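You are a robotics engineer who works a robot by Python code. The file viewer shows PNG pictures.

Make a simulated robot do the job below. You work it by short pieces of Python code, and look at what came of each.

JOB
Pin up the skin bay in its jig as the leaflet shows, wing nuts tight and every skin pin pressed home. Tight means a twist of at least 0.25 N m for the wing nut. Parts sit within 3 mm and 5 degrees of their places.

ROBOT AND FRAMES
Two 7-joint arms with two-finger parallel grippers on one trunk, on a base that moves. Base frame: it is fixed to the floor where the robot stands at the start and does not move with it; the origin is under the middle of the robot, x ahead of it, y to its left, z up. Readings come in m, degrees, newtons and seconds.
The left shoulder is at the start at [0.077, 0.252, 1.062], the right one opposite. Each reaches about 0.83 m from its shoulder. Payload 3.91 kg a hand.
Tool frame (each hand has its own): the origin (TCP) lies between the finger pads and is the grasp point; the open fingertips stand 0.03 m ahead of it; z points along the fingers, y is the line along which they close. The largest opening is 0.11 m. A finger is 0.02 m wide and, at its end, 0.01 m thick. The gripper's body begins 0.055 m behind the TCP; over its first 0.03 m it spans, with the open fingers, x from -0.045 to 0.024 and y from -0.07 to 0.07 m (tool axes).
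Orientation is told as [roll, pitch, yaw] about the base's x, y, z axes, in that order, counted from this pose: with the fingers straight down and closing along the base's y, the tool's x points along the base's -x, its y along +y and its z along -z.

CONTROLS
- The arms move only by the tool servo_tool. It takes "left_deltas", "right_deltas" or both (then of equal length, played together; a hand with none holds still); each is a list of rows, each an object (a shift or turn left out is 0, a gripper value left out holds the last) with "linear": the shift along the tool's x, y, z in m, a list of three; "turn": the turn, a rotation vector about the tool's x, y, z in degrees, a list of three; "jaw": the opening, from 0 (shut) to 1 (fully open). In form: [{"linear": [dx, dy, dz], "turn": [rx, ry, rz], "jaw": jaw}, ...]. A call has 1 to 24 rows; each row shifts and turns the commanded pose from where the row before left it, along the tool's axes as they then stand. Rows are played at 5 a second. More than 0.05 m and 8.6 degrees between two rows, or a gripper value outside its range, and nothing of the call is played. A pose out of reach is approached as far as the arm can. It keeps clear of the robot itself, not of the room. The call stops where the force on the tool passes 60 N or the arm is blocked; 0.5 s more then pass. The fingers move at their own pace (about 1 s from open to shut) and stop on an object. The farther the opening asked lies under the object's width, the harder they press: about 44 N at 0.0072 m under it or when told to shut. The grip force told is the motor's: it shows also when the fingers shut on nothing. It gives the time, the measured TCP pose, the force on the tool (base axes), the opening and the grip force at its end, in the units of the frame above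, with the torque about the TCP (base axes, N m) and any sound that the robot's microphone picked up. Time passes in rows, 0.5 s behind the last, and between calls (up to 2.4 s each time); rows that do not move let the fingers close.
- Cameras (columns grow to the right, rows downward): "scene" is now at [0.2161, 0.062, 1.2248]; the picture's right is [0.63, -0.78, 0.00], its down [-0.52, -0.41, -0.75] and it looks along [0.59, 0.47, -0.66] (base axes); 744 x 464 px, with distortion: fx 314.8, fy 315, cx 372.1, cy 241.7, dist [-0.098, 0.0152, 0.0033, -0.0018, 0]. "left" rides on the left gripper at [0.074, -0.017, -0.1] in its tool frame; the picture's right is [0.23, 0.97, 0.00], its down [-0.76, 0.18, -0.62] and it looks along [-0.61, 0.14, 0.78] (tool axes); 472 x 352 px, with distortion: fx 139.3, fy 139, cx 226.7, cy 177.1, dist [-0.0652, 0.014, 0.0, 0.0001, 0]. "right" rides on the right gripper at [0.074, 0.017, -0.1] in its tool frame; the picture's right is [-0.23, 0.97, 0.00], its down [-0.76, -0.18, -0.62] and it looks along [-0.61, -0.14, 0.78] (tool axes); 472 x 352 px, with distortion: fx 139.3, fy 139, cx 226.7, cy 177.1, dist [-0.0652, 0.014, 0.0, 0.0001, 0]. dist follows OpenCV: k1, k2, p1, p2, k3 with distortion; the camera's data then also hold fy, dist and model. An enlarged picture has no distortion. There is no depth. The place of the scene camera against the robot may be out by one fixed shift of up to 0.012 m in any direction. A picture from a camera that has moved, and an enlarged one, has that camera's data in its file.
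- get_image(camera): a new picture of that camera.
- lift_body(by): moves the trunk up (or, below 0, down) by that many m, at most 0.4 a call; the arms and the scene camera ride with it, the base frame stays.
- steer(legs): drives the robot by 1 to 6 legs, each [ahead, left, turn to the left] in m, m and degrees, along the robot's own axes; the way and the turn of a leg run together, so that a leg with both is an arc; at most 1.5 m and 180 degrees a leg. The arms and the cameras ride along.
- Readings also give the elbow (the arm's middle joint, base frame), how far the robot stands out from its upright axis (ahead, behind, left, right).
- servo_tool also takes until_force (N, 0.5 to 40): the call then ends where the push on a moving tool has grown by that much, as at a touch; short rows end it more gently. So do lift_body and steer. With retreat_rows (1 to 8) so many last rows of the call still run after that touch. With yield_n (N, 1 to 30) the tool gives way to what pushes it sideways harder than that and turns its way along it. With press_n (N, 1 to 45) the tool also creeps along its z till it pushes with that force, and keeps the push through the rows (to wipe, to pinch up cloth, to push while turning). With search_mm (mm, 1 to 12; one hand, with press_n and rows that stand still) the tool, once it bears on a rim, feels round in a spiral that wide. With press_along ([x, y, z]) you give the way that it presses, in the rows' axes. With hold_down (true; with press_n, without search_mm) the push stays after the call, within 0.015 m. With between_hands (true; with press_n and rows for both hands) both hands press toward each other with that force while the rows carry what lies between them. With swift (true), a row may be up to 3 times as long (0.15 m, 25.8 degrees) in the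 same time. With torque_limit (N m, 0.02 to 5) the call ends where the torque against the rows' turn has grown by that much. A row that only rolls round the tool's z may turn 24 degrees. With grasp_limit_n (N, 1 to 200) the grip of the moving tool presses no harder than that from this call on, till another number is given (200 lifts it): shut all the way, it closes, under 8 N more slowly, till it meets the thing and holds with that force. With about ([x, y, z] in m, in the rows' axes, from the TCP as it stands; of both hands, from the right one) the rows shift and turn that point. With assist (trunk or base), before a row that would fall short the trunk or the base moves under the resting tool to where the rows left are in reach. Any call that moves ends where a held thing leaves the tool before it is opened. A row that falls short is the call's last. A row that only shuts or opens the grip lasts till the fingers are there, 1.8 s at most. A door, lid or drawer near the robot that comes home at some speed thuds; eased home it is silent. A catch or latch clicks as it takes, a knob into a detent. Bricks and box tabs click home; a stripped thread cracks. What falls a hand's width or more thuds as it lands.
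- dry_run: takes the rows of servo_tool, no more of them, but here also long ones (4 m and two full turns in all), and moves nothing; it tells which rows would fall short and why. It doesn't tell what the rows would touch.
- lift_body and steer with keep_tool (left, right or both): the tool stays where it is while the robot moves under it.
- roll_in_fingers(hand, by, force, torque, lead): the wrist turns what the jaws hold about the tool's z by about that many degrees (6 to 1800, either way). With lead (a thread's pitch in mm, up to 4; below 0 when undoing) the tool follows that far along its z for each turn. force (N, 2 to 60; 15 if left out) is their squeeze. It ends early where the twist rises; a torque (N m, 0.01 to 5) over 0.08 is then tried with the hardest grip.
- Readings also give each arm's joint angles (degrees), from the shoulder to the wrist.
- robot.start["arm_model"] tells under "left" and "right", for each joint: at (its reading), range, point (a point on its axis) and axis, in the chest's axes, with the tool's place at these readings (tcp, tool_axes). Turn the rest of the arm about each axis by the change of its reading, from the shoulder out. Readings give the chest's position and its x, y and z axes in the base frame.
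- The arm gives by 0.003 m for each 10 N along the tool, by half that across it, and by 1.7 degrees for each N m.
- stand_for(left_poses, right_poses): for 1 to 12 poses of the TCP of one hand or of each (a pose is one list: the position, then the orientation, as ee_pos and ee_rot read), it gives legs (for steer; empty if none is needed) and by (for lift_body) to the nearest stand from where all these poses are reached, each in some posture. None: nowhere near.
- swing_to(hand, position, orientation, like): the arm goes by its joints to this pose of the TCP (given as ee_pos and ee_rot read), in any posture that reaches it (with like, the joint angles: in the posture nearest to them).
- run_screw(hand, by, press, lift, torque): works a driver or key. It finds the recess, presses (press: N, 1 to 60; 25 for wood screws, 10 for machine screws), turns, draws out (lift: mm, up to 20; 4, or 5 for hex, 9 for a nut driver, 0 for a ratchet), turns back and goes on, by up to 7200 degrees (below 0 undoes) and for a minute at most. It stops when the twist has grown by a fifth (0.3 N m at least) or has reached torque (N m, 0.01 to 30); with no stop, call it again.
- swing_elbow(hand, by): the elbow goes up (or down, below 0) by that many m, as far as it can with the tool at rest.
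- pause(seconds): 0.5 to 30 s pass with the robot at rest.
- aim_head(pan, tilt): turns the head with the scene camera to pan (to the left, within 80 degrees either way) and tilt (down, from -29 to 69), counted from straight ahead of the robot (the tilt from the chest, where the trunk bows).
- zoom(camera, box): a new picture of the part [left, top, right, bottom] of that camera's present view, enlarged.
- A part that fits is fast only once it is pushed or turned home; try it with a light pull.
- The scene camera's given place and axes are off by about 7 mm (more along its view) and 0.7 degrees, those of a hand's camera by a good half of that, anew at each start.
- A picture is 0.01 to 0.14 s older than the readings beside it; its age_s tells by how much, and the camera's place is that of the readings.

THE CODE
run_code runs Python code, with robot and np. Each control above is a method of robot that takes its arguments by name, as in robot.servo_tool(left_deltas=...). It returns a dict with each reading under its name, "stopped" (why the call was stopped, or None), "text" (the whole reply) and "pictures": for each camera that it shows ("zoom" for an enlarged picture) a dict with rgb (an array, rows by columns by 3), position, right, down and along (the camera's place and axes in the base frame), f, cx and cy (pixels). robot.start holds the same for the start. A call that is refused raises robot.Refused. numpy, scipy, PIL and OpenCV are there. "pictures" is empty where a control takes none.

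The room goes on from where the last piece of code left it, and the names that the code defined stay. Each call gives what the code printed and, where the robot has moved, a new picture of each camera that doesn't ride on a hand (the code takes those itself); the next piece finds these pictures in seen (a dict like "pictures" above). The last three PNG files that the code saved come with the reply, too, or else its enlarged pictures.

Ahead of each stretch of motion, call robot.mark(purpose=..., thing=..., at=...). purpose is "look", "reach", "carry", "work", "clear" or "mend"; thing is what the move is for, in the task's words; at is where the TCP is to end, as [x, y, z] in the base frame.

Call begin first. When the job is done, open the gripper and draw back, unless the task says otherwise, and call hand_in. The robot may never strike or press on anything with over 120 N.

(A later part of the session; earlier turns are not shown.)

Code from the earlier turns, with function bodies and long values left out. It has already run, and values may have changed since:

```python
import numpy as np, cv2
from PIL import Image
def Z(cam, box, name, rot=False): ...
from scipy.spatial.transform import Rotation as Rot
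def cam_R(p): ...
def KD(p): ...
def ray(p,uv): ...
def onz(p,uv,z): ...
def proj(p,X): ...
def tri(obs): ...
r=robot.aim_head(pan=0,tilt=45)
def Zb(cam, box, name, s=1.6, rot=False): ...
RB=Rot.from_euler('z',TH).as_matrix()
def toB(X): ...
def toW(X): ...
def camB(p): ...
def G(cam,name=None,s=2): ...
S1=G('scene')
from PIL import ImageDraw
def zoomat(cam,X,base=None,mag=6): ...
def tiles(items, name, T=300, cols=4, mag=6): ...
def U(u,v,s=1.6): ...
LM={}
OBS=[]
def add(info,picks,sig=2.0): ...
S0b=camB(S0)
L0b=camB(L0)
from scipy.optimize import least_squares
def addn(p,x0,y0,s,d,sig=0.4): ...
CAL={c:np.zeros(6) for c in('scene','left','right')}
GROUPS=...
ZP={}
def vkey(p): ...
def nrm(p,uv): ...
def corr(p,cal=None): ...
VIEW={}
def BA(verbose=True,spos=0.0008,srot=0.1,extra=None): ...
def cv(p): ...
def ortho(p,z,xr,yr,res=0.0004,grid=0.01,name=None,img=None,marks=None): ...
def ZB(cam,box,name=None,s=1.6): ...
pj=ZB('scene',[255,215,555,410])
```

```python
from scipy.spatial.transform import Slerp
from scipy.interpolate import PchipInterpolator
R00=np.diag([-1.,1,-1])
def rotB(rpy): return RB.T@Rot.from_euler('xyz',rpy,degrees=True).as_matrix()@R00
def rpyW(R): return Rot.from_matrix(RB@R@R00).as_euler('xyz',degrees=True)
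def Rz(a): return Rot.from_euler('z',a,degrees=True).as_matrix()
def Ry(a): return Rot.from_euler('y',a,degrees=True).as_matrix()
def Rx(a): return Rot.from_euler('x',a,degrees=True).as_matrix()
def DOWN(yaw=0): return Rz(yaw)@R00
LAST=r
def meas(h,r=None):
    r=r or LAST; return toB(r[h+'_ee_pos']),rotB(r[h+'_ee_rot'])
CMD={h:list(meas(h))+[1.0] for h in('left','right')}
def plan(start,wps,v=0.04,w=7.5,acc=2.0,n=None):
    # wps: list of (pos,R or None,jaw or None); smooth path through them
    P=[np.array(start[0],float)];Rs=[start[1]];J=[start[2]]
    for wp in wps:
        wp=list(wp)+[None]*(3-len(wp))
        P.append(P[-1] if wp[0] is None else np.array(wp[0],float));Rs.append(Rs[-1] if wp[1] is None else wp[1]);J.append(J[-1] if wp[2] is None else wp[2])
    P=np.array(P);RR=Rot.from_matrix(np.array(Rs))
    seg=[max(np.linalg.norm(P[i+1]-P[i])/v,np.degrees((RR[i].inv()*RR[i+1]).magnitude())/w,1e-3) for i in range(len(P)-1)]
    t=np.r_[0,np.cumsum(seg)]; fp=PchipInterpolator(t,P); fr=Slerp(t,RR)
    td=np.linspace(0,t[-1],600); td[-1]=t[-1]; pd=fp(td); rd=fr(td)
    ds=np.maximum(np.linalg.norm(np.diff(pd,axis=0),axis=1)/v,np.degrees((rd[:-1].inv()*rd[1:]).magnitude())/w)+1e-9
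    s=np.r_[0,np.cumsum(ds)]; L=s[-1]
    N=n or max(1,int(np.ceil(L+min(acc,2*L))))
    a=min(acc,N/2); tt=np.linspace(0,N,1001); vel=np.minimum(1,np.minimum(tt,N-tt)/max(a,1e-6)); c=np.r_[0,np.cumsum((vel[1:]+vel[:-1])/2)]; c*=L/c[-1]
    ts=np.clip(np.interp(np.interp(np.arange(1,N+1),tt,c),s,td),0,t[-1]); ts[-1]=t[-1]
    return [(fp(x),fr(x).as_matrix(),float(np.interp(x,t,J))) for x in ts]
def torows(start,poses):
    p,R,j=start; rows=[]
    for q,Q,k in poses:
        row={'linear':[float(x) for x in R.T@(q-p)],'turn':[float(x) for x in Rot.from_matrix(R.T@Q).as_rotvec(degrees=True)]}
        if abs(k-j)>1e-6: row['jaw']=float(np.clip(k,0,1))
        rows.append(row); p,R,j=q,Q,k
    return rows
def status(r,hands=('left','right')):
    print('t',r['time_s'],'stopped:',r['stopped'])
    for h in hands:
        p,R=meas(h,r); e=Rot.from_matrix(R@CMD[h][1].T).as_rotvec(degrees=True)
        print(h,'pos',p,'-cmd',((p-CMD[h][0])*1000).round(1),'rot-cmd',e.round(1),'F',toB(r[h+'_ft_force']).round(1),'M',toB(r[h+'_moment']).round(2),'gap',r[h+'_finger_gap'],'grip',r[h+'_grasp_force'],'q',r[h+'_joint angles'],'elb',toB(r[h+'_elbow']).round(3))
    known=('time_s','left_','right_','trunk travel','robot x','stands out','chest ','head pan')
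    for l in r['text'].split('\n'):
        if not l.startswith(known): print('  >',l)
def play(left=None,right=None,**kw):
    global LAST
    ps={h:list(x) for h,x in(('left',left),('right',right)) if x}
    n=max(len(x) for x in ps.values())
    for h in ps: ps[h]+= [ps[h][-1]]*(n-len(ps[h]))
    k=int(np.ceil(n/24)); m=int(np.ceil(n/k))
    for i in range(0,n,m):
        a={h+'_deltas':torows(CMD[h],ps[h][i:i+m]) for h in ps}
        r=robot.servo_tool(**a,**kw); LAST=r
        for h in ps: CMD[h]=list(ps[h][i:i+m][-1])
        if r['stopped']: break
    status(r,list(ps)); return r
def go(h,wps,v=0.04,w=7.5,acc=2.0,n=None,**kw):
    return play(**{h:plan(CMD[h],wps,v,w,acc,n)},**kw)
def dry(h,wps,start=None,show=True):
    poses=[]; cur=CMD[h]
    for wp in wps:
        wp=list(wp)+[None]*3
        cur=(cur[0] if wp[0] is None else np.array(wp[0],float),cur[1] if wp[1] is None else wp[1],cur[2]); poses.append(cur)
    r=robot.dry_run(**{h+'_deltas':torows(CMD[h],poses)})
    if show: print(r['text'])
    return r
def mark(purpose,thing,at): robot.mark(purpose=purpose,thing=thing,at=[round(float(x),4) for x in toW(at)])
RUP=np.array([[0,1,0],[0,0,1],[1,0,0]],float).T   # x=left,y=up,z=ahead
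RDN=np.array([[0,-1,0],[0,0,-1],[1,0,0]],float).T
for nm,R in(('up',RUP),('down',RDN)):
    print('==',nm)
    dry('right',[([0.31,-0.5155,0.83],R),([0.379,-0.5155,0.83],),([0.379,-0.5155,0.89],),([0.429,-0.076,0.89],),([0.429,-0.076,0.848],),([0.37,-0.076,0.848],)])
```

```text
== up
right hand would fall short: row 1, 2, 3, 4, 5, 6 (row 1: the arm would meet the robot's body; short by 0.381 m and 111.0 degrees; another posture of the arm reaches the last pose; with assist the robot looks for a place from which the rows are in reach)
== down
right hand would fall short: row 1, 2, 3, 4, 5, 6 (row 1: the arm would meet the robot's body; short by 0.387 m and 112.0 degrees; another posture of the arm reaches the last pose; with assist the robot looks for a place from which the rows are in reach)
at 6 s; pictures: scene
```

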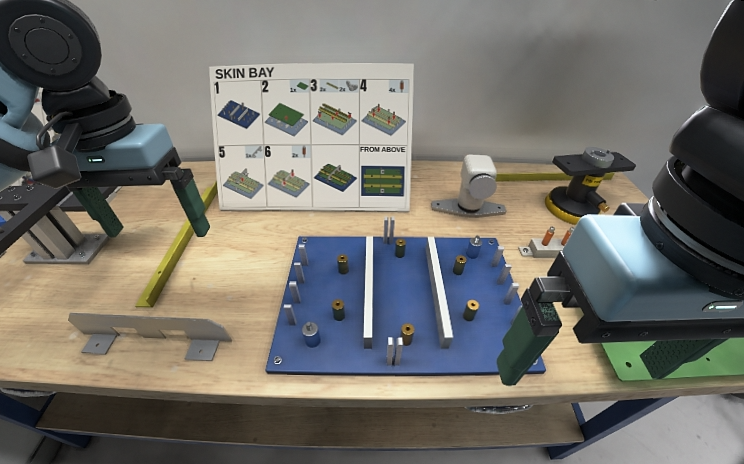

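```python
AM=robot.start['arm_model']
def chest(r=None):
    r=r or LAST
    C=np.array(r['chest axes'],float).T; U_,_,Vt=np.linalg.svd(C); C=U_@Vt
    return toB(r['chest position']),RB.T@C
def fk(h,q,ch=None,pts=False):
    m=AM[h]; cp,cR=ch or chest()
    R=np.eye(3);t=np.zeros(3);P=[]
    for i in range(7):
        a=np.array(m['axis'][i],float);a/=np.linalg.norm(a);pt=np.array(m['point'][i],float)
        P.append(R@pt+t)
        Ri=Rot.from_rotvec(a*np.radians(q[i]-m['at'][i])).as_matrix()
        t=R@(pt-Ri@pt)+t;R=R@Ri
    p=cp+cR@(R@np.array(m['tcp'])+t); Q=cR@R@np.array(m['tool_axes'],float).T
    if pts: return p,Q,cp+np.array(P)@cR.T
    return p,Q
def ik(h,p,R,q0,ch=None,wq=0.002,margin=2):
    rg=np.array(AM[h]['range'],float); lo,hi=rg[:,0]+margin,rg[:,1]-margin; ch=ch or chest()
    q0=np.clip(q0,lo+1e-3,hi-1e-3)
    def f(q):
        a,A=fk(h,q,ch); return np.r_[(a-p)*1000,Rot.from_matrix(A@R.T).as_rotvec(degrees=True)*3,(q-q0)*wq]
    s=least_squares(f,q0,bounds=(lo,hi)); return s.x,np.linalg.norm(s.fun[:6])
def sols(h,p,R,n=25,ch=None):
    rg=np.array(AM[h]['range'],float); rng=np.random.default_rng(0); out=[]
    for i in range(n):
        q,e=ik(h,np.array(p),R,rg[:,0]+rng.random(7)*(rg[:,1]-rg[:,0]),ch)
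        if e<1: out.append(q)
    return out
for h in('left','right'):
    a,A,P=fk(h,LAST[h+'_joint angles'],pts=True); print(a,meas(h)[0]); print(P)
for nm,R in(('up',RUP),('down',RDN)):
  for p in([0.31,-0.5155,0.83],[0.37,-0.076,0.848]):
    print(nm,p)
    for q in sorted(sols('right',p,R,14),key=lambda q:q[2]): print('  ',q.round(0),fk('right',q,pts=True)[2][3].round(2))
```

```text
[0.5157 0.2727 1.0025] [0.5176 0.2726 1.0032]
[[0.0763 0.1827 1.0624]
 [0.0764 0.2527 1.0624]
 [0.1449 0.3253 1.0582]
 [0.3247 0.4763 1.061 ]
 [0.4019 0.4236 1.1037]
 [0.5157 0.2726 1.1926]
 [0.5157 0.2726 1.1375]]
[ 0.3289 -0.1574  1.0349] [ 0.3292 -0.1577  1.0353]
[[ 0.0759 -0.1813  1.0624]
 [ 0.0758 -0.2513  1.0624]
 [ 0.156  -0.3107  1.0632]
 [ 0.3577 -0.4295  1.0824]
 [ 0.3672 -0.3423  1.136 ]
 [ 0.3287 -0.1572  1.2249]
 [ 0.3287 -0.1572  1.1699]]
up [0.31, -0.5155, 0.83]
   [ 126.  129. -141.  124. -112.  -37. -100.] [-0.12 -0.52  1.03]
   [ 143.  145. -140.  124.   32.   20.  110.] [-0.16 -0.46  0.95]
   [  75.  109. -114.  124.   89.   69.   72.] [ 0.01 -0.58  1.11]
   [  35.  107.  -83.  124.  -86.  -82. -108.] [ 0.08 -0.58  1.13]
   [  34.  107.  -83.  124.  -86.  -82. -108.] [ 0.08 -0.58  1.13]
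   [ -33.   32.   40.  124. -162.  -18.  -58.] [-0.16 -0.44  0.93]
   [-26.  25.  43. 124. 162. -18. -25.] [-0.16 -0.41  0.89]
   [-23.  21.  44. 124. -33.  20. 169.] [-0.16 -0.39  0.87]
   [  -2.    4.   56.  124.  -74.   44. -159.] [-0.1  -0.3   0.78]
   [  -2.    4.   56.  124.  -74.   44. -159.] [-0.1  -0.3   0.78]
   [  19.   -6.   72.  124.  -88.   69. -155.] [ 0.01 -0.24  0.73]
   [  30.   -9.   79.  124.  -93.   80. -155.] [ 0.07 -0.23  0.73]
   [  54.   -9.   99.  124.   74. -106.   21.] [ 0.2  -0.23  0.75]
   [  61.   -8.  104.  124. -110.  113. -162.] [ 0.23 -0.23  0.77]
up [0.37, -0.076, 0.848]
   [  76.   25. -106.  136.  122.  113.   -9.] [ 0.29 -0.37  0.83]
   [ 50.  27. -83. 136. 112.  91. -20.] [ 0.17 -0.37  0.77]
   [ -3.  -5. -38. 136. 101.  28. -41.] [-0.09 -0.2   0.78]
   [-14. -21. -31. 136. 113.   9. -60.] [-0.13 -0.12  0.83]
down [0.31, -0.5155, 0.83]
   [ 143.  145. -140.  124.   32.   20.  -70.] [-0.16 -0.46  0.95]
   [ 37. 106. -85. 124. -86. -81.  72.] [ 0.07 -0.58  1.13]
   [-32.  30.  41. 124.  12.  18. -52.] [-0.16 -0.44  0.92]
   [-26.  25.  43. 124. -19.  18. -24.] [-0.16 -0.41  0.89]
   [  1.   2.  58. 124. -77.  48.  22.] [-0.08 -0.29  0.77]
   [   2.    2.   59.  124.  103.  -49. -158.] [-0.08 -0.29  0.77]
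   [ 13.  -4.  66. 124. -85.  61.  25.] [-0.03 -0.26  0.74]
   [ 38. -10.  86. 124. -97.  89.  24.] [ 0.11 -0.22  0.73]
   [  61.   -8.  104.  124. -110.  113.   18.] [ 0.23 -0.23  0.77]
   [  61.   -8.  104.  124.   70. -113. -162.] [ 0.23 -0.23  0.77]
down [0.37, -0.076, 0.848]
   [  64.   27.  -96.  136.  -63. -103.  -15.] [ 0.24 -0.38  0.8 ]
   [ 40.  25. -74. 136. -71. -82. -24.] [ 0.13 -0.36  0.75]
   [  3.   1. -42. 136. -79. -37. -38.] [-0.07 -0.24  0.76]
   [-14. -21. -31. 136. -67.  -9. -60.] [-0.13 -0.12  0.83]
   [-14. -21. -31. 136. -67.  -9. -60.] [-0.13 -0.12  0.83]
at 6 s; pictures: none, as the robot has not moved
```

```python
def PW(p,R): return [float(x) for x in toW(p)]+[float(x) for x in rpyW(R)]
for nm,R in(('up',RUP),('down',RDN)):
    r_=robot.stand_for(right_poses=[PW(p,R) for p in([0.33,-0.5155,0.83],[0.379,-0.5155,0.83],[0.38,-0.5155,0.89],[0.40,-0.3,0.89],[0.429,-0.076,0.89],[0.429,-0.076,0.848],[0.38,-0.076,0.848])]); print(nm,r_['text'])
for yaw in (90,-90):
    r_=robot.stand_for(right_poses=[PW([0.905,-0.465,0.84],DOWN(yaw)),PW([0.905,-0.465,0.96],DOWN(yaw))]); print(yaw,r_['text'])
ZB('scene',[0,360,744,464],'a.png'); ZB('right',[100,0,400,160],'b.png',2.5)
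```

```text
up legs: [[-0.075, 0.15, 0.0]]
by: 0.0
down legs: []
by: 0.1
90 legs: [[0.225, -0.15, 0.0], [0.0, 0.0, 30.0]]
by: 0.0
-90 legs: [[0.225, -0.15, 0.0], [0.0, 0.0, 30.0]]
by: 0.0
at 6 s; pictures: scene, a.png, b.png
```

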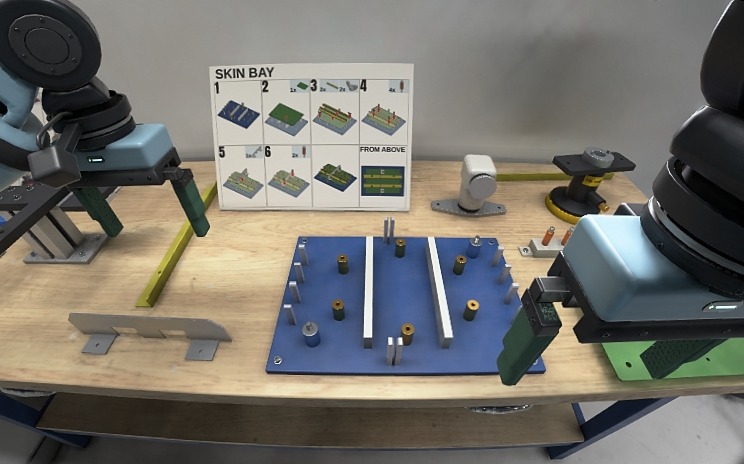

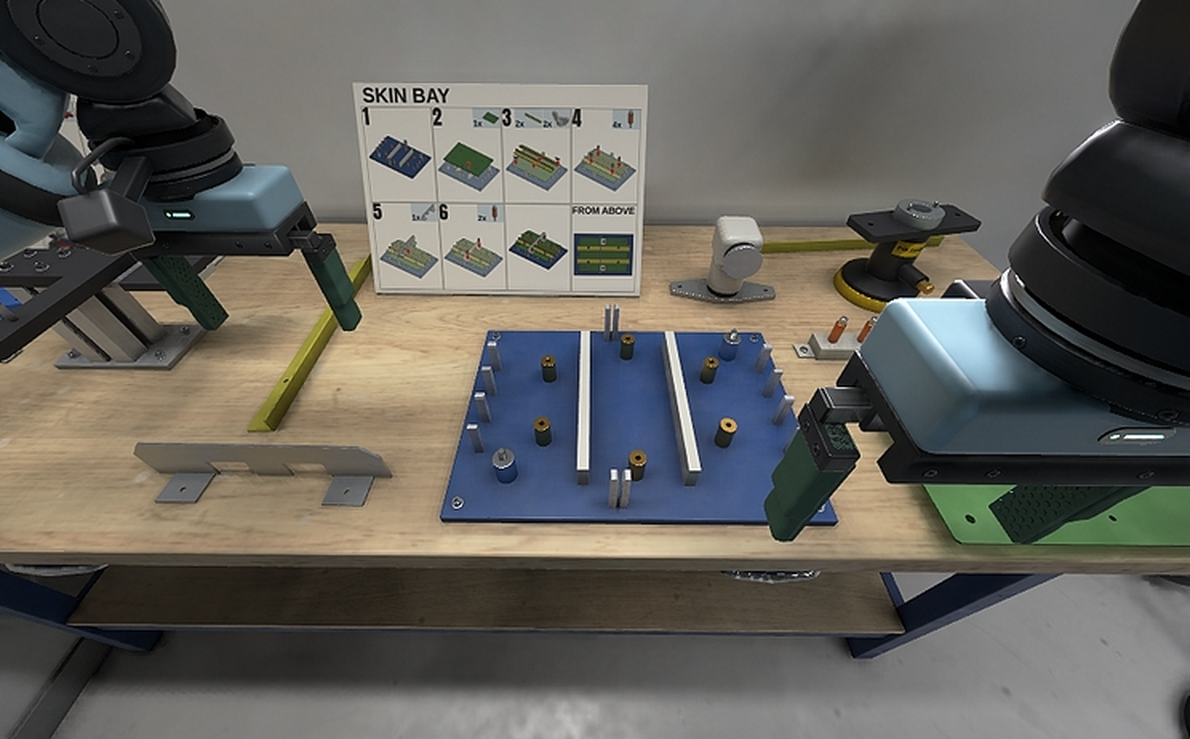

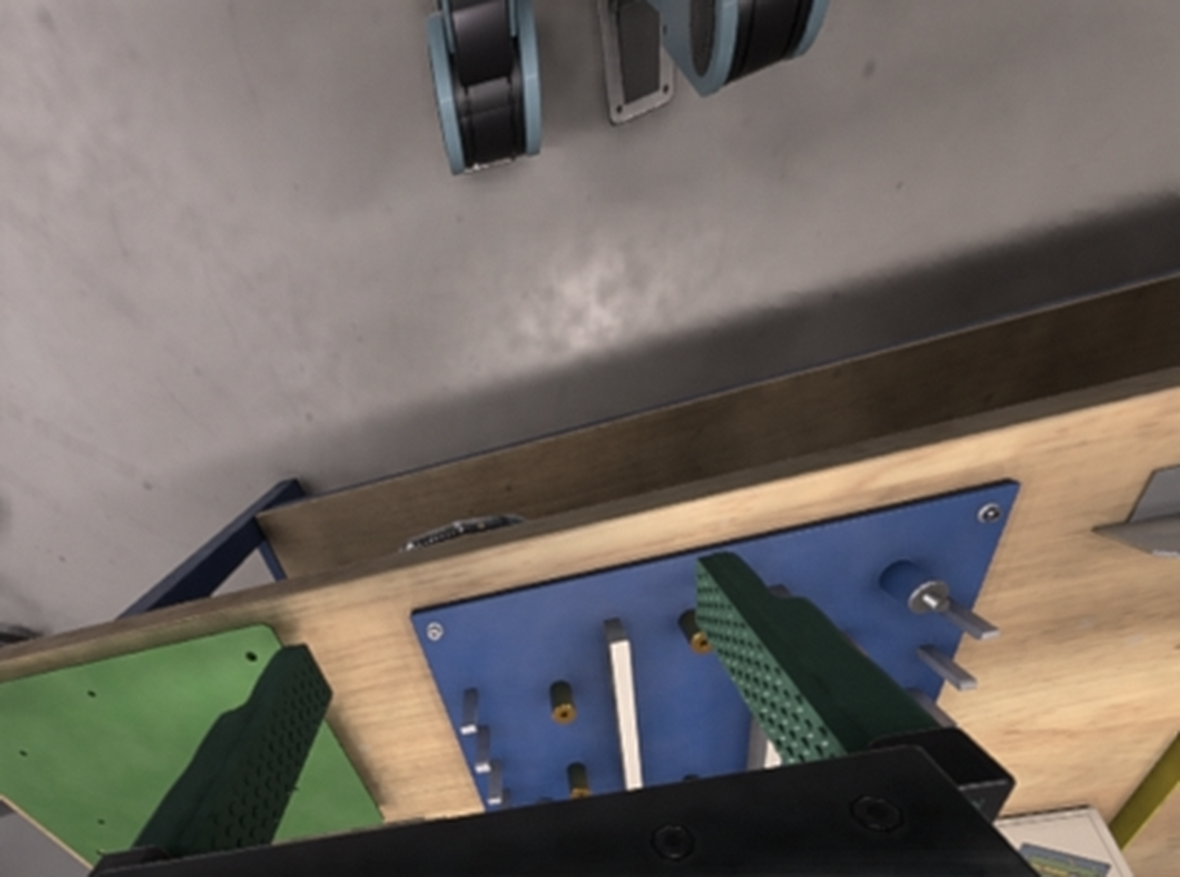

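```python
pa=ZB('scene',[0,360,744,464]); pb=ZB('right',[100,0,400,160])
A=cv(pa);Bc=cv(pb)
print('leg foot',onz(A,U(853,657),0),onz(A,U(873,657),0),onz(Bc,U(296,479,2.5),0),onz(A,U(162,645),0))
print('shelf corner',tri([(A,U(906,633)),(Bc,U(258,516,2.5))]), 'shelf left',onz(A,U(70,625),0.22))
for z in (0.07,0.15,0.25): print('wheel front',z,onz(Bc,U(495,170,2.5),z))
for z in (0.1,0.25,0.3): print('lidar',z,onz(Bc,U(645,115,2.5),z))
for z in (0.4,0.5,0.6,0.7): print('knee',z,onz(Bc,U(710,95,2.5),z),onz(Bc,U(805,52,2.5),z))
print('handle',tri([(A,U(770,580)),(Bc,U(465,524,2.5))]))
```

```text
leg foot [ 0.4399 -0.6154  0.    ] [ 0.4403 -0.6621  0.    ] [ 0.4377 -0.6183  0.    ] [0.4497 1.0078 0.    ]
shelf corner (array([ 0.4278, -0.5818,  0.2923]), [0.5, 0.5]) shelf left [0.442  1.0342 0.22  ]
wheel front 0.07 [ 0.1063 -0.1069  0.07  ]
wheel front 0.15 [ 0.1176 -0.1093  0.15  ]
wheel front 0.25 [ 0.1316 -0.1123  0.25  ]
lidar 0.1 [0.1074 0.1015 0.1   ]
lidar 0.25 [0.1289 0.0667 0.25  ]
lidar 0.3 [0.1361 0.0551 0.3   ]
knee 0.4 [0.1519 0.0922 0.4   ] [0.1456 0.176  0.4   ]
knee 0.5 [0.166  0.0607 0.5   ] [0.1605 0.1331 0.5   ]
knee 0.6 [0.1801 0.0293 0.6   ] [0.1755 0.0902 0.6   ]
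knee 0.7 [ 0.1942 -0.0022  0.7   ] [0.1905 0.0473 0.7   ]
handle (array([ 0.3889, -0.1986,  0.7079]), [0.0, 0.0])
at 6 s; pictures: 082_zoom.png, 083_zoom.png
```

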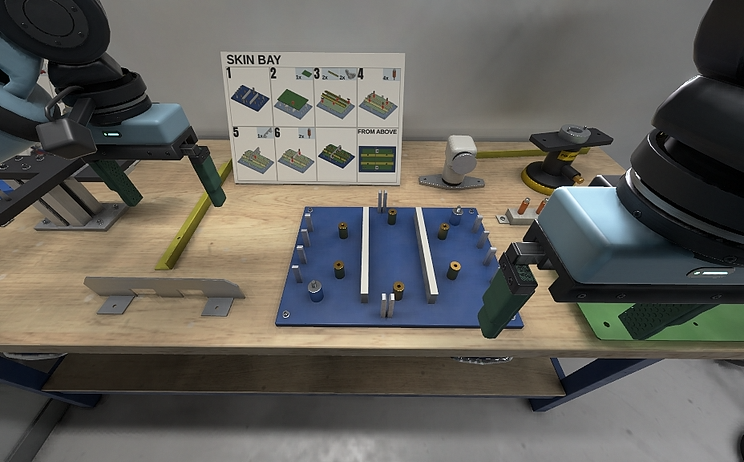

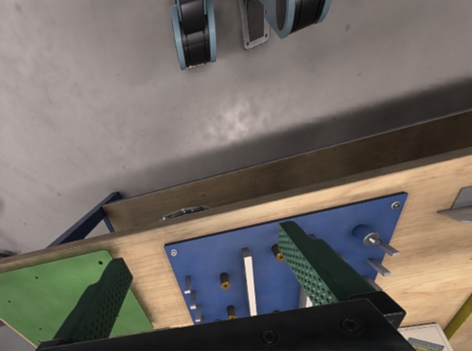

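```python
def slerp(A,B,t): return Slerp([0,1],Rot.from_matrix(np.array([A,B])))(t).as_matrix()
for back in (0.10,0.15):
  for nm,R in(('up',RUP),('down',RDN)):
    b=np.array([back,0,0])
    print('==',back,nm)
    Rm=slerp(CMD['right'][1],R,0.5)
    dry('right',[([0.42,-0.40,0.96],Rm),(b+[0.33,-0.5155,0.83],R),(b+[0.379,-0.5155,0.83],),(b+[0.379,-0.5155,0.89],),(b+[0.429,-0.076,0.89],),(b+[0.429,-0.076,0.848],),(b+[0.385,-0.076,0.848],)])
```

```text
== 0.1 up
every row is in reach
== 0.1 down
right hand would fall short: row 1, 2, 3, 4, 5, 6, 7 (row 1: joint 4 at its end (1 is at the shoulder); short by 0.124 m and 28.0 degrees; another posture of the arm reaches the last pose; with assist the robot looks for a place from which the rows are in reach)
== 0.15 up
right hand would fall short: row 2, 3, 4, 5, 6, 7 (row 2: joint 3 at its end (1 is at the shoulder); short by 0.048 m and 16.0 degrees; another posture of the arm reaches the last pose; with assist the robot looks for a place from which the rows are in reach)
== 0.15 down
right hand would fall short: row 1, 2, 3, 4, 5, 6, 7 (row 1: joint 4 at its end (1 is at the shoulder); short by 0.124 m and 28.0 degrees; another posture of the arm reaches the last pose; with assist the robot looks for a place from which the rows are in reach)
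at 6 s; pictures: scene
```

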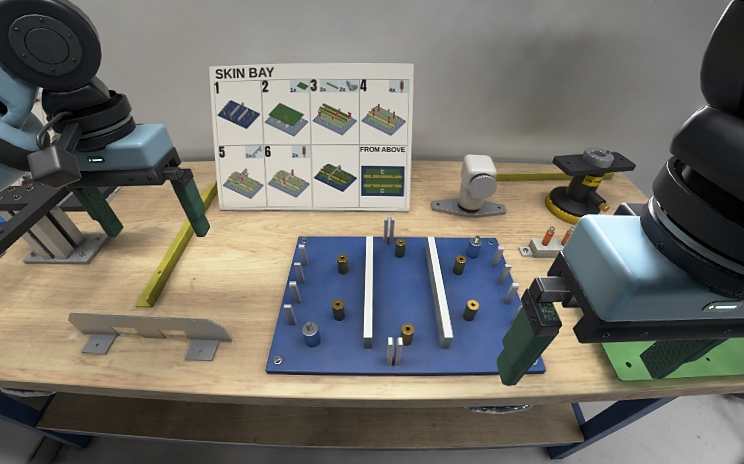

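```python
def follow(h,q,poses,ch=None,show=1):
    out=[]
    for i,(p,R,*_) in enumerate(poses):
        q,e=ik(h,np.array(p),R,q,ch,wq=0.02); out.append(q)
        if show and (i%show==0 or i==len(poses)-1):
            P=fk(h,q,ch,True)[2]; print(i,np.round(p,3),q.round(0),'e',round(e,1),'elb',P[3].round(2),'wr',P[5].round(2))
    return out
cp,cR=chest(); ch15=(cp-[0.15,0,0],cR)
for nm,R in(('up',RUP),('down',RDN)):
  for p in([0.33,-0.5155,0.83],[0.429,-0.076,0.848]):
    print(nm,p)
    for q in sorted(sols('right',p,R,20,ch15),key=lambda q:q[2]):
        if abs(q[2])<100: print('  ',q.round(0),fk('right',q,ch15,pts=True)[2][3].round(2))
```

```text
up [0.33, -0.5155, 0.83]
   [  51.   93.  -67.  111.  -73.  -51. -114.] [-0.06 -0.59  1.05]
   [  40.   93.  -57.  111.  -73.  -52. -114.] [-0.06 -0.58  1.06]
   [ 40.  93. -57. 111. 107.  52.  66.] [-0.06 -0.58  1.06]
   [   2.   44.   22.  111. -162.   -0.  -59.] [-0.17 -0.49  0.85]
   [  2.  44.  22. 111. -31.   0. 170.] [-0.17 -0.49  0.85]
   [   2.   44.   22.  111.  -51.    0. -170.] [-0.17 -0.49  0.85]
   [  2.  44.  22. 111. 124.  -0.  15.] [-0.17 -0.49  0.85]
   [   5.   39.   25.  111.  -91.    6. -135.] [-0.17 -0.47  0.83]
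   [  13.   26.   32.  111.  -96.   22. -139.] [-0.15 -0.41  0.78]
   [  14.   25.   32.  111.  -97.   23. -139.] [-0.14 -0.41  0.78]
   [  37.   -0.   54.  111. -110.   59. -152.] [-0.03 -0.28  0.73]
   [ 45.  -5.  61. 111.  66. -68.  24.] [ 0.01 -0.25  0.74]
   [ 50.  -8.  66. 111.  63. -73.  21.] [ 0.04 -0.24  0.75]
   [ 58. -10.  74. 111.  58. -81.  17.] [ 0.08 -0.22  0.77]
   [  69.  -13.   85.  111. -129.   91. -170.] [ 0.13 -0.21  0.8 ]
up [0.429, -0.076, 0.848]
   [  95.   27.  -98.  110.  -31.  -88. -170.] [ 0.2  -0.37  0.92]
   [ 64.  22. -63. 110. -45. -68. 166.] [ 0.11 -0.35  0.8 ]
   [ 52.  14. -48. 110. 130.  57. -26.] [ 0.06 -0.31  0.76]
   [ 33. -16. -19. 110. 134.  28. -64.] [-0.04 -0.15  0.75]
   [ 31. -21. -16. 110. -41. -24. 107.] [-0.05 -0.12  0.75]
   [ 31. -21. -16. 110. -41. -24. 107.] [-0.05 -0.12  0.75]
   [ 31. -21. -16. 110. 140.  24. -73.] [-0.05 -0.12  0.75]
down [0.33, -0.5155, 0.83]
   [ 85.  92. -99. 111. -74. -50.  65.] [-0.07 -0.59  1.05]
   [ 43.  93. -59. 111. -73. -52.  66.] [-0.06 -0.59  1.06]
   [  38.   93.  -54.  111.  107.   52. -114.] [-0.06 -0.58  1.06]
   [   2.   45.   22.  111. -122.   -0.   81.] [-0.17 -0.49  0.85]
   [  2.  45.  22. 111.  34.   0. -75.] [-0.17 -0.49  0.85]
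   [  8.  34.  27. 111. -93.  12.  44.] [-0.16 -0.45  0.81]
   [  18.   20.   36.  111.   81.  -30. -141.] [-0.13 -0.38  0.76]
   [  19.   17.   37.  111. -100.   33.   38.] [-0.12 -0.37  0.75]
   [  20.   16.   38.  111.   79.  -35. -143.] [-0.12 -0.36  0.75]
   [  38.   -1.   54.  111. -110.   60.   28.] [-0.02 -0.27  0.73]
   [  69.  -13.   85.  111.   51.  -91. -170.] [ 0.13 -0.21  0.8 ]
down [0.429, -0.076, 0.848]
   [ 96.  27. -99. 110. -30. -88.  11.] [ 0.2  -0.37  0.92]
   [ 72.  25. -71. 110. -42. -74.  -8.] [ 0.13 -0.36  0.83]
   [ 31. -21. -16. 110. -40. -24. -73.] [-0.05 -0.12  0.75]
   [ 31. -21. -16. 110. -40. -24. -73.] [-0.05 -0.12  0.75]
   [ 31. -21. -16. 110. -40. -24. -73.] [-0.05 -0.12  0.75]
   [ 31. -21. -16. 110. 140.  24. 107.] [-0.05 -0.12  0.75]
at 6 s; pictures: none, as the robot has not moved
```

```python
qc=np.array(LAST['right_joint angles'])
pre=np.array([0.325,-0.5155,0.835])
carry=plan((pre,RDN,1),[([0.379,-0.5155,0.83],),([0.385,-0.5,0.89],),([0.429,-0.076,0.89],),([0.429,-0.076,0.848],),([0.385,-0.076,0.848],)],v=0.03)
for nm,q0 in (('A',[13,26,32,111,84,-22,-139]),('B',[50,93,-66,111,-73,-52,66]),('C',[20,70,-10,111,-75,-28,68]),('D',[20,70,-10,111,105,28,-112])):
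    q,e=ik('right',pre,RDN,np.array(q0,float),ch15,wq=0.02); print('==',nm,q.round(0),e)
    for t in (0.2,0.4,0.6,0.8,0.9):
        a,A_,P=fk('right',qc+(q-qc)*t,ch15,True); print('   sw',t,a.round(2),'z',A_[:,2].round(1),'wr',P[5].round(2),'elb',P[3].round(2))
    follow('right',q,carry,ch15,show=5)
```

```text
== A [  12.   26.   32.  112.   83.  -22. -137.] 0.0018962675046454054
   sw 0.2 [ 0.1  -0.1   1.09] z [-0.7  0.5 -0.5] wr [ 0.23 -0.2   1.19] elb [ 0.2  -0.42  0.98]
   sw 0.4 [ 0.15 -0.15  1.21] z [-0.7  0.6  0.5] wr [ 0.27 -0.26  1.12] elb [ 0.15 -0.42  0.88]
   sw 0.6 [ 0.3  -0.29  1.21] z [0.1 0.3 1. ] wr [ 0.28 -0.34  1.02] elb [ 0.07 -0.42  0.81]
   sw 0.8 [ 0.39 -0.44  1.03] z [ 0.8 -0.   0.6] wr [ 0.24 -0.43  0.92] elb [-0.03 -0.42  0.77]
   sw 0.9 [ 0.38 -0.48  0.92] z [ 1.  -0.1  0.3] wr [ 0.19 -0.47  0.87] elb [-0.09 -0.41  0.77]
0 [ 0.332 -0.516  0.834] [  14.   26.   32.  111.   82.  -22. -137.] e 0.0 elb [-0.14 -0.41  0.78] wr [ 0.14 -0.52  0.83]
5 [ 0.39  -0.475  0.89 ] [  29.   21.   28.  115.   54.  -35. -116.] e 0.0 elb [-0.06 -0.38  0.76] wr [ 0.2  -0.48  0.89]
10 [ 0.406 -0.333  0.89 ] [  34.   -1.   17.  125.   26.  -40. -112.] e 0.0 elb [-0.04 -0.25  0.73] wr [ 0.22 -0.33  0.89]
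15 [ 0.419 -0.19   0.89 ] [  33.  -21.    1.  124.    2.  -35. -112.] e 0.0 elb [-0.04 -0.13  0.75] wr [ 0.23 -0.19  0.89]
20 [ 0.429 -0.076  0.861] [ 32. -21. -16. 111. -39. -26. -75.] e 0.0 elb [-0.05 -0.12  0.75] wr [ 0.24 -0.08  0.86]
23 [ 0.385 -0.076  0.848] [ 23. -21. -19. 117. -42. -24. -74.] e 0.0 elb [-0.1  -0.12  0.75] wr [ 0.2  -0.08  0.85]
== B [ 50.  94. -66. 112. -73. -52.  66.] 0.00025077239377052564
   sw 0.2 [ 0.21 -0.11  0.99] z [-0.2  0.6 -0.8] wr [ 0.25 -0.21  1.14] elb [ 0.16 -0.48  1.02]
   sw 0.4 [ 0.29 -0.11  0.95] z [ 0.1  0.9 -0.5] wr [ 0.28 -0.28  1.05] elb [ 0.1  -0.53  0.98]
   sw 0.6 [ 0.36 -0.2   0.89] z [ 0.5  0.8 -0.3] wr [ 0.26 -0.36  0.95] elb [ 0.03 -0.56  0.98]
   sw 0.8 [ 0.38 -0.36  0.84] z [ 0.9  0.4 -0.2] wr [ 0.21 -0.44  0.87] elb [-0.03 -0.58  1.01]
   sw 0.9 [ 0.36 -0.44  0.83] z [ 1.   0.2 -0.1] wr [ 0.17 -0.48  0.85] elb [-0.05 -0.58  1.03]
0 [ 0.332 -0.516  0.834] [ 50.  93. -66. 111. -73. -51.  66.] e 0.0 elb [-0.06 -0.59  1.06] wr [ 0.14 -0.52  0.83]
5 [ 0.39  -0.475  0.89 ] [ 59.  89. -58. 115. -55. -40.  47.] e 0.0 elb [-0.05 -0.58  1.04] wr [ 0.2  -0.48  0.89]
10 [ 0.406 -0.333  0.89 ] [ 65.  70. -60. 125. -36. -53.  12.] e 0.0 elb [ 0.01 -0.56  0.96] wr [ 0.22 -0.33  0.89]
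15 [ 0.419 -0.19   0.89 ] [ 72.  45. -66. 124. -34. -69.  -7.] e 0.0 elb [ 0.1  -0.47  0.87] wr [ 0.23 -0.19  0.89]
20 [ 0.429 -0.076  0.861] [ 73.  25. -71. 111. -40. -75. -10.] e 0.0 elb [ 0.14 -0.37  0.83] wr [ 0.24 -0.08  0.86]
23 [ 0.385 -0.076  0.848] [ 69.  26. -74. 117. -45. -80. -10.] e 0.0 elb [ 0.12 -0.37  0.82] wr [ 0.2  -0.08  0.85]
== C [ 13.  97. -33. 112. -71. -56.  68.] 0.009391913697178787
   sw 0.2 [ 0.21 -0.11  0.99] z [-0.2  0.6 -0.7] wr [ 0.25 -0.23  1.13] elb [ 0.15 -0.49  0.99]
   sw 0.4 [ 0.3  -0.13  0.95] z [ 0.1  0.9 -0.4] wr [ 0.27 -0.31  1.02] elb [ 0.07 -0.53  0.95]
   sw 0.6 [ 0.36 -0.25  0.88] z [ 0.6  0.7 -0.2] wr [ 0.24 -0.39  0.93] elb [-0.01 -0.56  0.97]
   sw 0.8 [ 0.37 -0.4   0.83] z [ 0.9  0.3 -0.2] wr [ 0.19 -0.46  0.86] elb [-0.05 -0.58  1.02]
   sw 0.9 [ 0.35 -0.46  0.82] z [ 1.   0.1 -0.1] wr [ 0.16 -0.49  0.85] elb [-0.05 -0.58  1.05]
0 [ 0.332 -0.516  0.834] [ 14.  95. -32. 111. -71. -54.  67.] e 0.0 elb [-0.05 -0.58  1.07] wr [ 0.14 -0.52  0.83]
5 [ 0.39  -0.475  0.89 ] [ 27.  88. -25. 115. -55. -39.  45.] e 0.0 elb [-0.05 -0.58  1.04] wr [ 0.2  -0.48  0.89]
10 [ 0.406 -0.333  0.89 ] [ 47.  64. -38. 125. -33. -48.   2.] e 0.0 elb [-0.01 -0.54  0.91] wr [ 0.22 -0.33  0.89]
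15 [ 0.419 -0.19   0.89 ] [ 59.  39. -50. 124. -35. -62. -18.] e 0.0 elb [ 0.06 -0.44  0.83] wr [ 0.23 -0.19  0.89]
20 [ 0.429 -0.076  0.861] [ 62.  20. -58. 111. -45. -67. -19.] e 0.0 elb [ 0.1  -0.34  0.79] wr [ 0.24 -0.08  0.86]
23 [ 0.385 -0.076  0.848] [ 57.  22. -61. 117. -50. -70. -19.] e 0.0 elb [ 0.07 -0.35  0.78] wr [ 0.2  -0.08  0.85]
== D [  13.   97.  -33.  112.  109.   56. -112.] 0.009388902958310864
   sw 0.2 [ 0.1  -0.18  1.02] z [-0.8  0.2 -0.6] wr [ 0.25 -0.23  1.13] elb [ 0.15 -0.49  0.99]
   sw 0.4 [ 0.11 -0.22  1.08] z [-0.8  0.5  0.3] wr [ 0.27 -0.31  1.02] elb [ 0.07 -0.53  0.95]
   sw 0.6 [ 0.22 -0.29  1.09] z [-0.1  0.5  0.8] wr [ 0.24 -0.39  0.93] elb [-0.01 -0.56  0.97]
   sw 0.8 [ 0.32 -0.39  0.98] z [0.7 0.3 0.6] wr [ 0.19 -0.46  0.86] elb [-0.05 -0.58  1.02]
   sw 0.9 [ 0.34 -0.46  0.91] z [0.9 0.2 0.3] wr [ 0.16 -0.49  0.85] elb [-0.05 -0.58  1.05]
0 [ 0.332 -0.516  0.834] [  14.   95.  -32.  111.  109.   54. -113.] e 0.0 elb [-0.05 -0.58  1.07] wr [ 0.14 -0.52  0.83]
5 [ 0.39  -0.475  0.89 ] [  27.   88.  -25.  115.  125.   39. -135.] e 0.0 elb [-0.05 -0.58  1.04] wr [ 0.2  -0.48  0.89]
10 [ 0.406 -0.333  0.89 ] [  61.   69.  -54.  125.  145.   52. -170.] e 0.0 elb [ 0.01 -0.55  0.95] wr [ 0.22 -0.33  0.89]
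15 [ 0.419 -0.19   0.89 ] [  97.   48.  -95.  124.  150.   79. -170.] e 0.0 elb [ 0.15 -0.48  0.96] wr [ 0.23 -0.19  0.89]
20 [ 0.429 -0.076  0.861] [ 101.   26. -103.  111.  153.   90. -167.] e 0.0 elb [ 0.21 -0.37  0.94] wr [ 0.24 -0.08  0.86]
23 [ 0.385 -0.076  0.848] [  98.   27. -105.  117.  149.   97. -168.] e 0.0 elb [ 0.2  -0.37  0.93] wr [ 0.2  -0.08  0.85]
at 6 s; pictures: none, as the robot has not moved
```

```python
mark("reach","skin",[0.325,-0.5155,0.835])
def sync(r,hands=('left','right')):
    for h in hands: CMD[h][:2]=meas(h,r)
def drive(legs,**kw):
    global LAST
    r=robot.steer(legs=legs,**kw); LAST=r; sync(r); status(r); print('base',toB(list(r['robot x, y, heading'][:2])+[0]),r['robot x, y, heading'][2],'chest',chest()[0]); return r
r=drive([[-0.15,0,0]])
def viawrist(w,R): return np.array(w)+0.19*R[:,2]
R_0=CMD['right'][1]
wps=[(viawrist([0.215,-0.27,1.13],slerp(R_0,RDN,0.33)),slerp(R_0,RDN,0.33),0.6),
     (viawrist([0.18,-0.42,0.98],slerp(R_0,RDN,0.7)),slerp(R_0,RDN,0.7),0.2),
     ([0.315,-0.5155,0.832],RDN,0.12)]
ps=plan(CMD['right'],wps,v=0.045,w=8)
print(len(ps))
qs=follow('right',np.array(LAST['right_joint angles']),ps,show=3)
print(robot.dry_run(right_deltas=torows(CMD['right'],ps))['text'])
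```

```text
t 7.6 stopped: None
left pos [0.3656 0.2711 1.0031] -cmd [0. 0. 0.] rot-cmd [0. 0. 0.] F [ 0.6 -0.6  0.1] M [-0.01 -0.01  0.  ] gap 0.11 grip 0.1 q [118.7, 46.7, -62.3, 99.8, 91.9, -115.2, 52.9] elb [0.176 0.476 1.06 ]
right pos [ 0.179  -0.1581  1.0351] -cmd [0. 0. 0.] rot-cmd [0. 0. 0.] F [-0.1  0.5 -0.5] M [ 0.   -0.03 -0.02] gap 0.1101 grip 0.1 q [122.8, 36.4, -54.8, 132.2, -64.1, 115.2, -78.2] elb [ 0.209 -0.429  1.08 ]
base [-0.1537  0.0007  0.    ] 44.6 chest [-0.0902  0.0003  1.0729]
18
0 [ 0.186 -0.166  1.032] [126.  39. -59. 132. -65. 113. -83.] e 0.0 elb [ 0.2  -0.44  1.1 ] wr [ 0.18 -0.16  1.22]
3 [ 0.256 -0.253  0.999] [ 127.   54.  -71.  133.  -87.  113. -116.] e 0.0 elb [ 0.14 -0.51  1.09] wr [ 0.21 -0.22  1.18]
6 [ 0.307 -0.343  0.962] [ 122.   70.  -78.  137. -117.  102. -145.] e 0.0 elb [ 0.07 -0.55  1.07] wr [ 0.21 -0.28  1.12]
9 [ 0.337 -0.428  0.93 ] [ 114.   86.  -86.  136. -146.   76. -163.] e 0.0 elb [-0.02 -0.58  1.06] wr [ 0.2  -0.37  1.04]
12 [ 0.345 -0.482  0.894] [  98.   96.  -81.  129. -162.   48. -170.] e 28.1 elb [-0.08 -0.59  1.07] wr [ 0.19 -0.44  0.99]
15 [ 0.327 -0.512  0.849] [  64.  103.  -56.  122. -162.   26. -170.] e 96.8 elb [-0.09 -0.58  1.11] wr [ 0.18 -0.5   0.98]
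17 [ 0.315 -0.516  0.832] [  61.  104.  -56.  121. -162.   21. -170.] e 121.8 elb [-0.09 -0.58  1.12] wr [ 0.17 -0.51  0.97]
right hand would fall short: row 12, 13, 14, 15, 16, 17, 18 (row 12: joint 5 at its end (1 is at the shoulder); short by 0.007 m and 2.0 degrees; another posture of the arm reaches the last pose; with assist the robot looks for a place from which the rows are in reach)
at 8 s; pictures: scene
```

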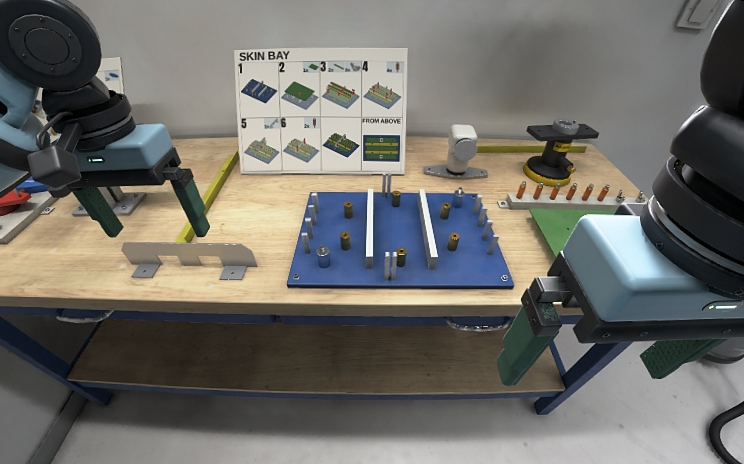

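```python
def uncorr_target(cam,X,base):
    # point at which the nominal camera sees what the corrected camera sees at X
    q=corr(base); Xc=(np.array(X)-q['position'])@cam_R(q); return base['position']+cam_R(base)@Xc
def tiles2(items,name,T=300,cols=4,mag=6):
    b={c:G(c) for c in {i[0] for i in items}}
    return tiles([(c,l,uncorr_target(c,LM[l] if X is None else X,b[c]),hs) for c,l,X,hs in items],name,T,cols,mag)
for i in range(6):
    o=[o for o in OBS if o[0]==f'n{i+1}'][0]; LM[f'n{i+1}']=onz(cv(o[1]),o[2],0.868)
iS=tiles2([('scene',n,None,0.016) for n in ['bLF','bLB','bRF','bRB','bF','bB','sL','sR','cFL','cBL','cBR','cFR','fL','fR','n1','n6']],'a.png')
iL=tiles2([('left',n,None,0.02) for n in ['sL','cFL','fR','fL','bF','bLF','cFR','bRF']],'b.png')
qc=np.array(LAST['right_joint angles'])
for tgt in ([0.27,-0.5155,0.86],[0.29,-0.5155,0.87]):
    q,e=ik('right',np.array(tgt),RDN,np.array([50,85,-60,111,-73,-45,66.]),wq=0.02); print(q.round(0),e)
    for t in np.arange(0.1,1,0.1):
        a,A_,P=fk('right',qc+(q-qc)*t,None,True); print('   sw',round(t,1),a.round(2),'tips',(a+0.03*A_[:,2]+0.07*A_[:,1]).round(2),(a+0.03*A_[:,2]-0.07*A_[:,1]).round(2),'wr',P[5].round(2))
```

```text
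[ 47. 104. -71. 121. -75. -60.  69.] 0.003428632807403737
   sw 0.1 [ 0.19 -0.13  1.  ] tips [ 0.21 -0.06  0.99] [ 0.15 -0.18  0.96] wr [ 0.22 -0.19  1.18]
   sw 0.2 [ 0.21 -0.11  0.98] tips [ 0.26 -0.06  0.97] [ 0.14 -0.14  0.94] wr [ 0.24 -0.22  1.14]
   sw 0.3 [ 0.24 -0.11  0.96] tips [ 0.3  -0.07  0.94] [ 0.16 -0.1   0.94] wr [ 0.26 -0.25  1.08]
   sw 0.4 [ 0.27 -0.12  0.94] tips [ 0.34 -0.11  0.91] [ 0.21 -0.08  0.94] wr [ 0.26 -0.29  1.03]
   sw 0.5 [ 0.31 -0.16  0.91] tips [ 0.37 -0.17  0.86] [ 0.27 -0.1   0.94] wr [ 0.25 -0.33  0.98]
   sw 0.6 [ 0.33 -0.22  0.88] tips [ 0.38 -0.23  0.82] [ 0.32 -0.16  0.92] wr [ 0.23 -0.37  0.94]
   sw 0.7 [ 0.34 -0.29  0.86] tips [ 0.37 -0.31  0.79] [ 0.36 -0.24  0.91] wr [ 0.2 -0.4  0.9]
   sw 0.8 [ 0.33 -0.37  0.84] tips [ 0.36 -0.38  0.77] [ 0.37 -0.34  0.9 ] wr [ 0.16 -0.44  0.88]
   sw 0.9 [ 0.31 -0.45  0.84] tips [ 0.33 -0.45  0.77] [ 0.34 -0.43  0.91] wr [ 0.12 -0.48  0.86]
[ 48. 103. -68. 121. -72. -56.  68.] 0.0029398702084541526
   sw 0.1 [ 0.19 -0.13  1.01] tips [ 0.21 -0.06  0.99] [ 0.15 -0.19  0.96] wr [ 0.22 -0.19  1.19]
   sw 0.2 [ 0.21 -0.11  0.99] tips [ 0.25 -0.06  0.98] [ 0.14 -0.14  0.95] wr [ 0.24 -0.22  1.14]
   sw 0.3 [ 0.24 -0.11  0.97] tips [ 0.3  -0.07  0.95] [ 0.16 -0.1   0.95] wr [ 0.26 -0.25  1.09]
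   sw 0.4 [ 0.27 -0.12  0.95] tips [ 0.34 -0.11  0.92] [ 0.21 -0.08  0.95] wr [ 0.26 -0.29  1.04]
   sw 0.5 [ 0.31 -0.16  0.92] tips [ 0.37 -0.17  0.88] [ 0.27 -0.1   0.95] wr [ 0.25 -0.33  0.99]
   sw 0.6 [ 0.34 -0.22  0.89] tips [ 0.38 -0.23  0.83] [ 0.33 -0.15  0.94] wr [ 0.24 -0.37  0.95]
   sw 0.7 [ 0.35 -0.29  0.87] tips [ 0.38 -0.3   0.8 ] [ 0.37 -0.24  0.92] wr [ 0.21 -0.4   0.92]
   sw 0.8 [ 0.35 -0.37  0.85] tips [ 0.37 -0.38  0.78] [ 0.38 -0.33  0.91] wr [ 0.18 -0.44  0.89]
   sw 0.9 [ 0.32 -0.45  0.85] tips [ 0.35 -0.45  0.78] [ 0.36 -0.43  0.92] wr [ 0.14 -0.48  0.87]
at 8 s; pictures: a.png, b.png
```

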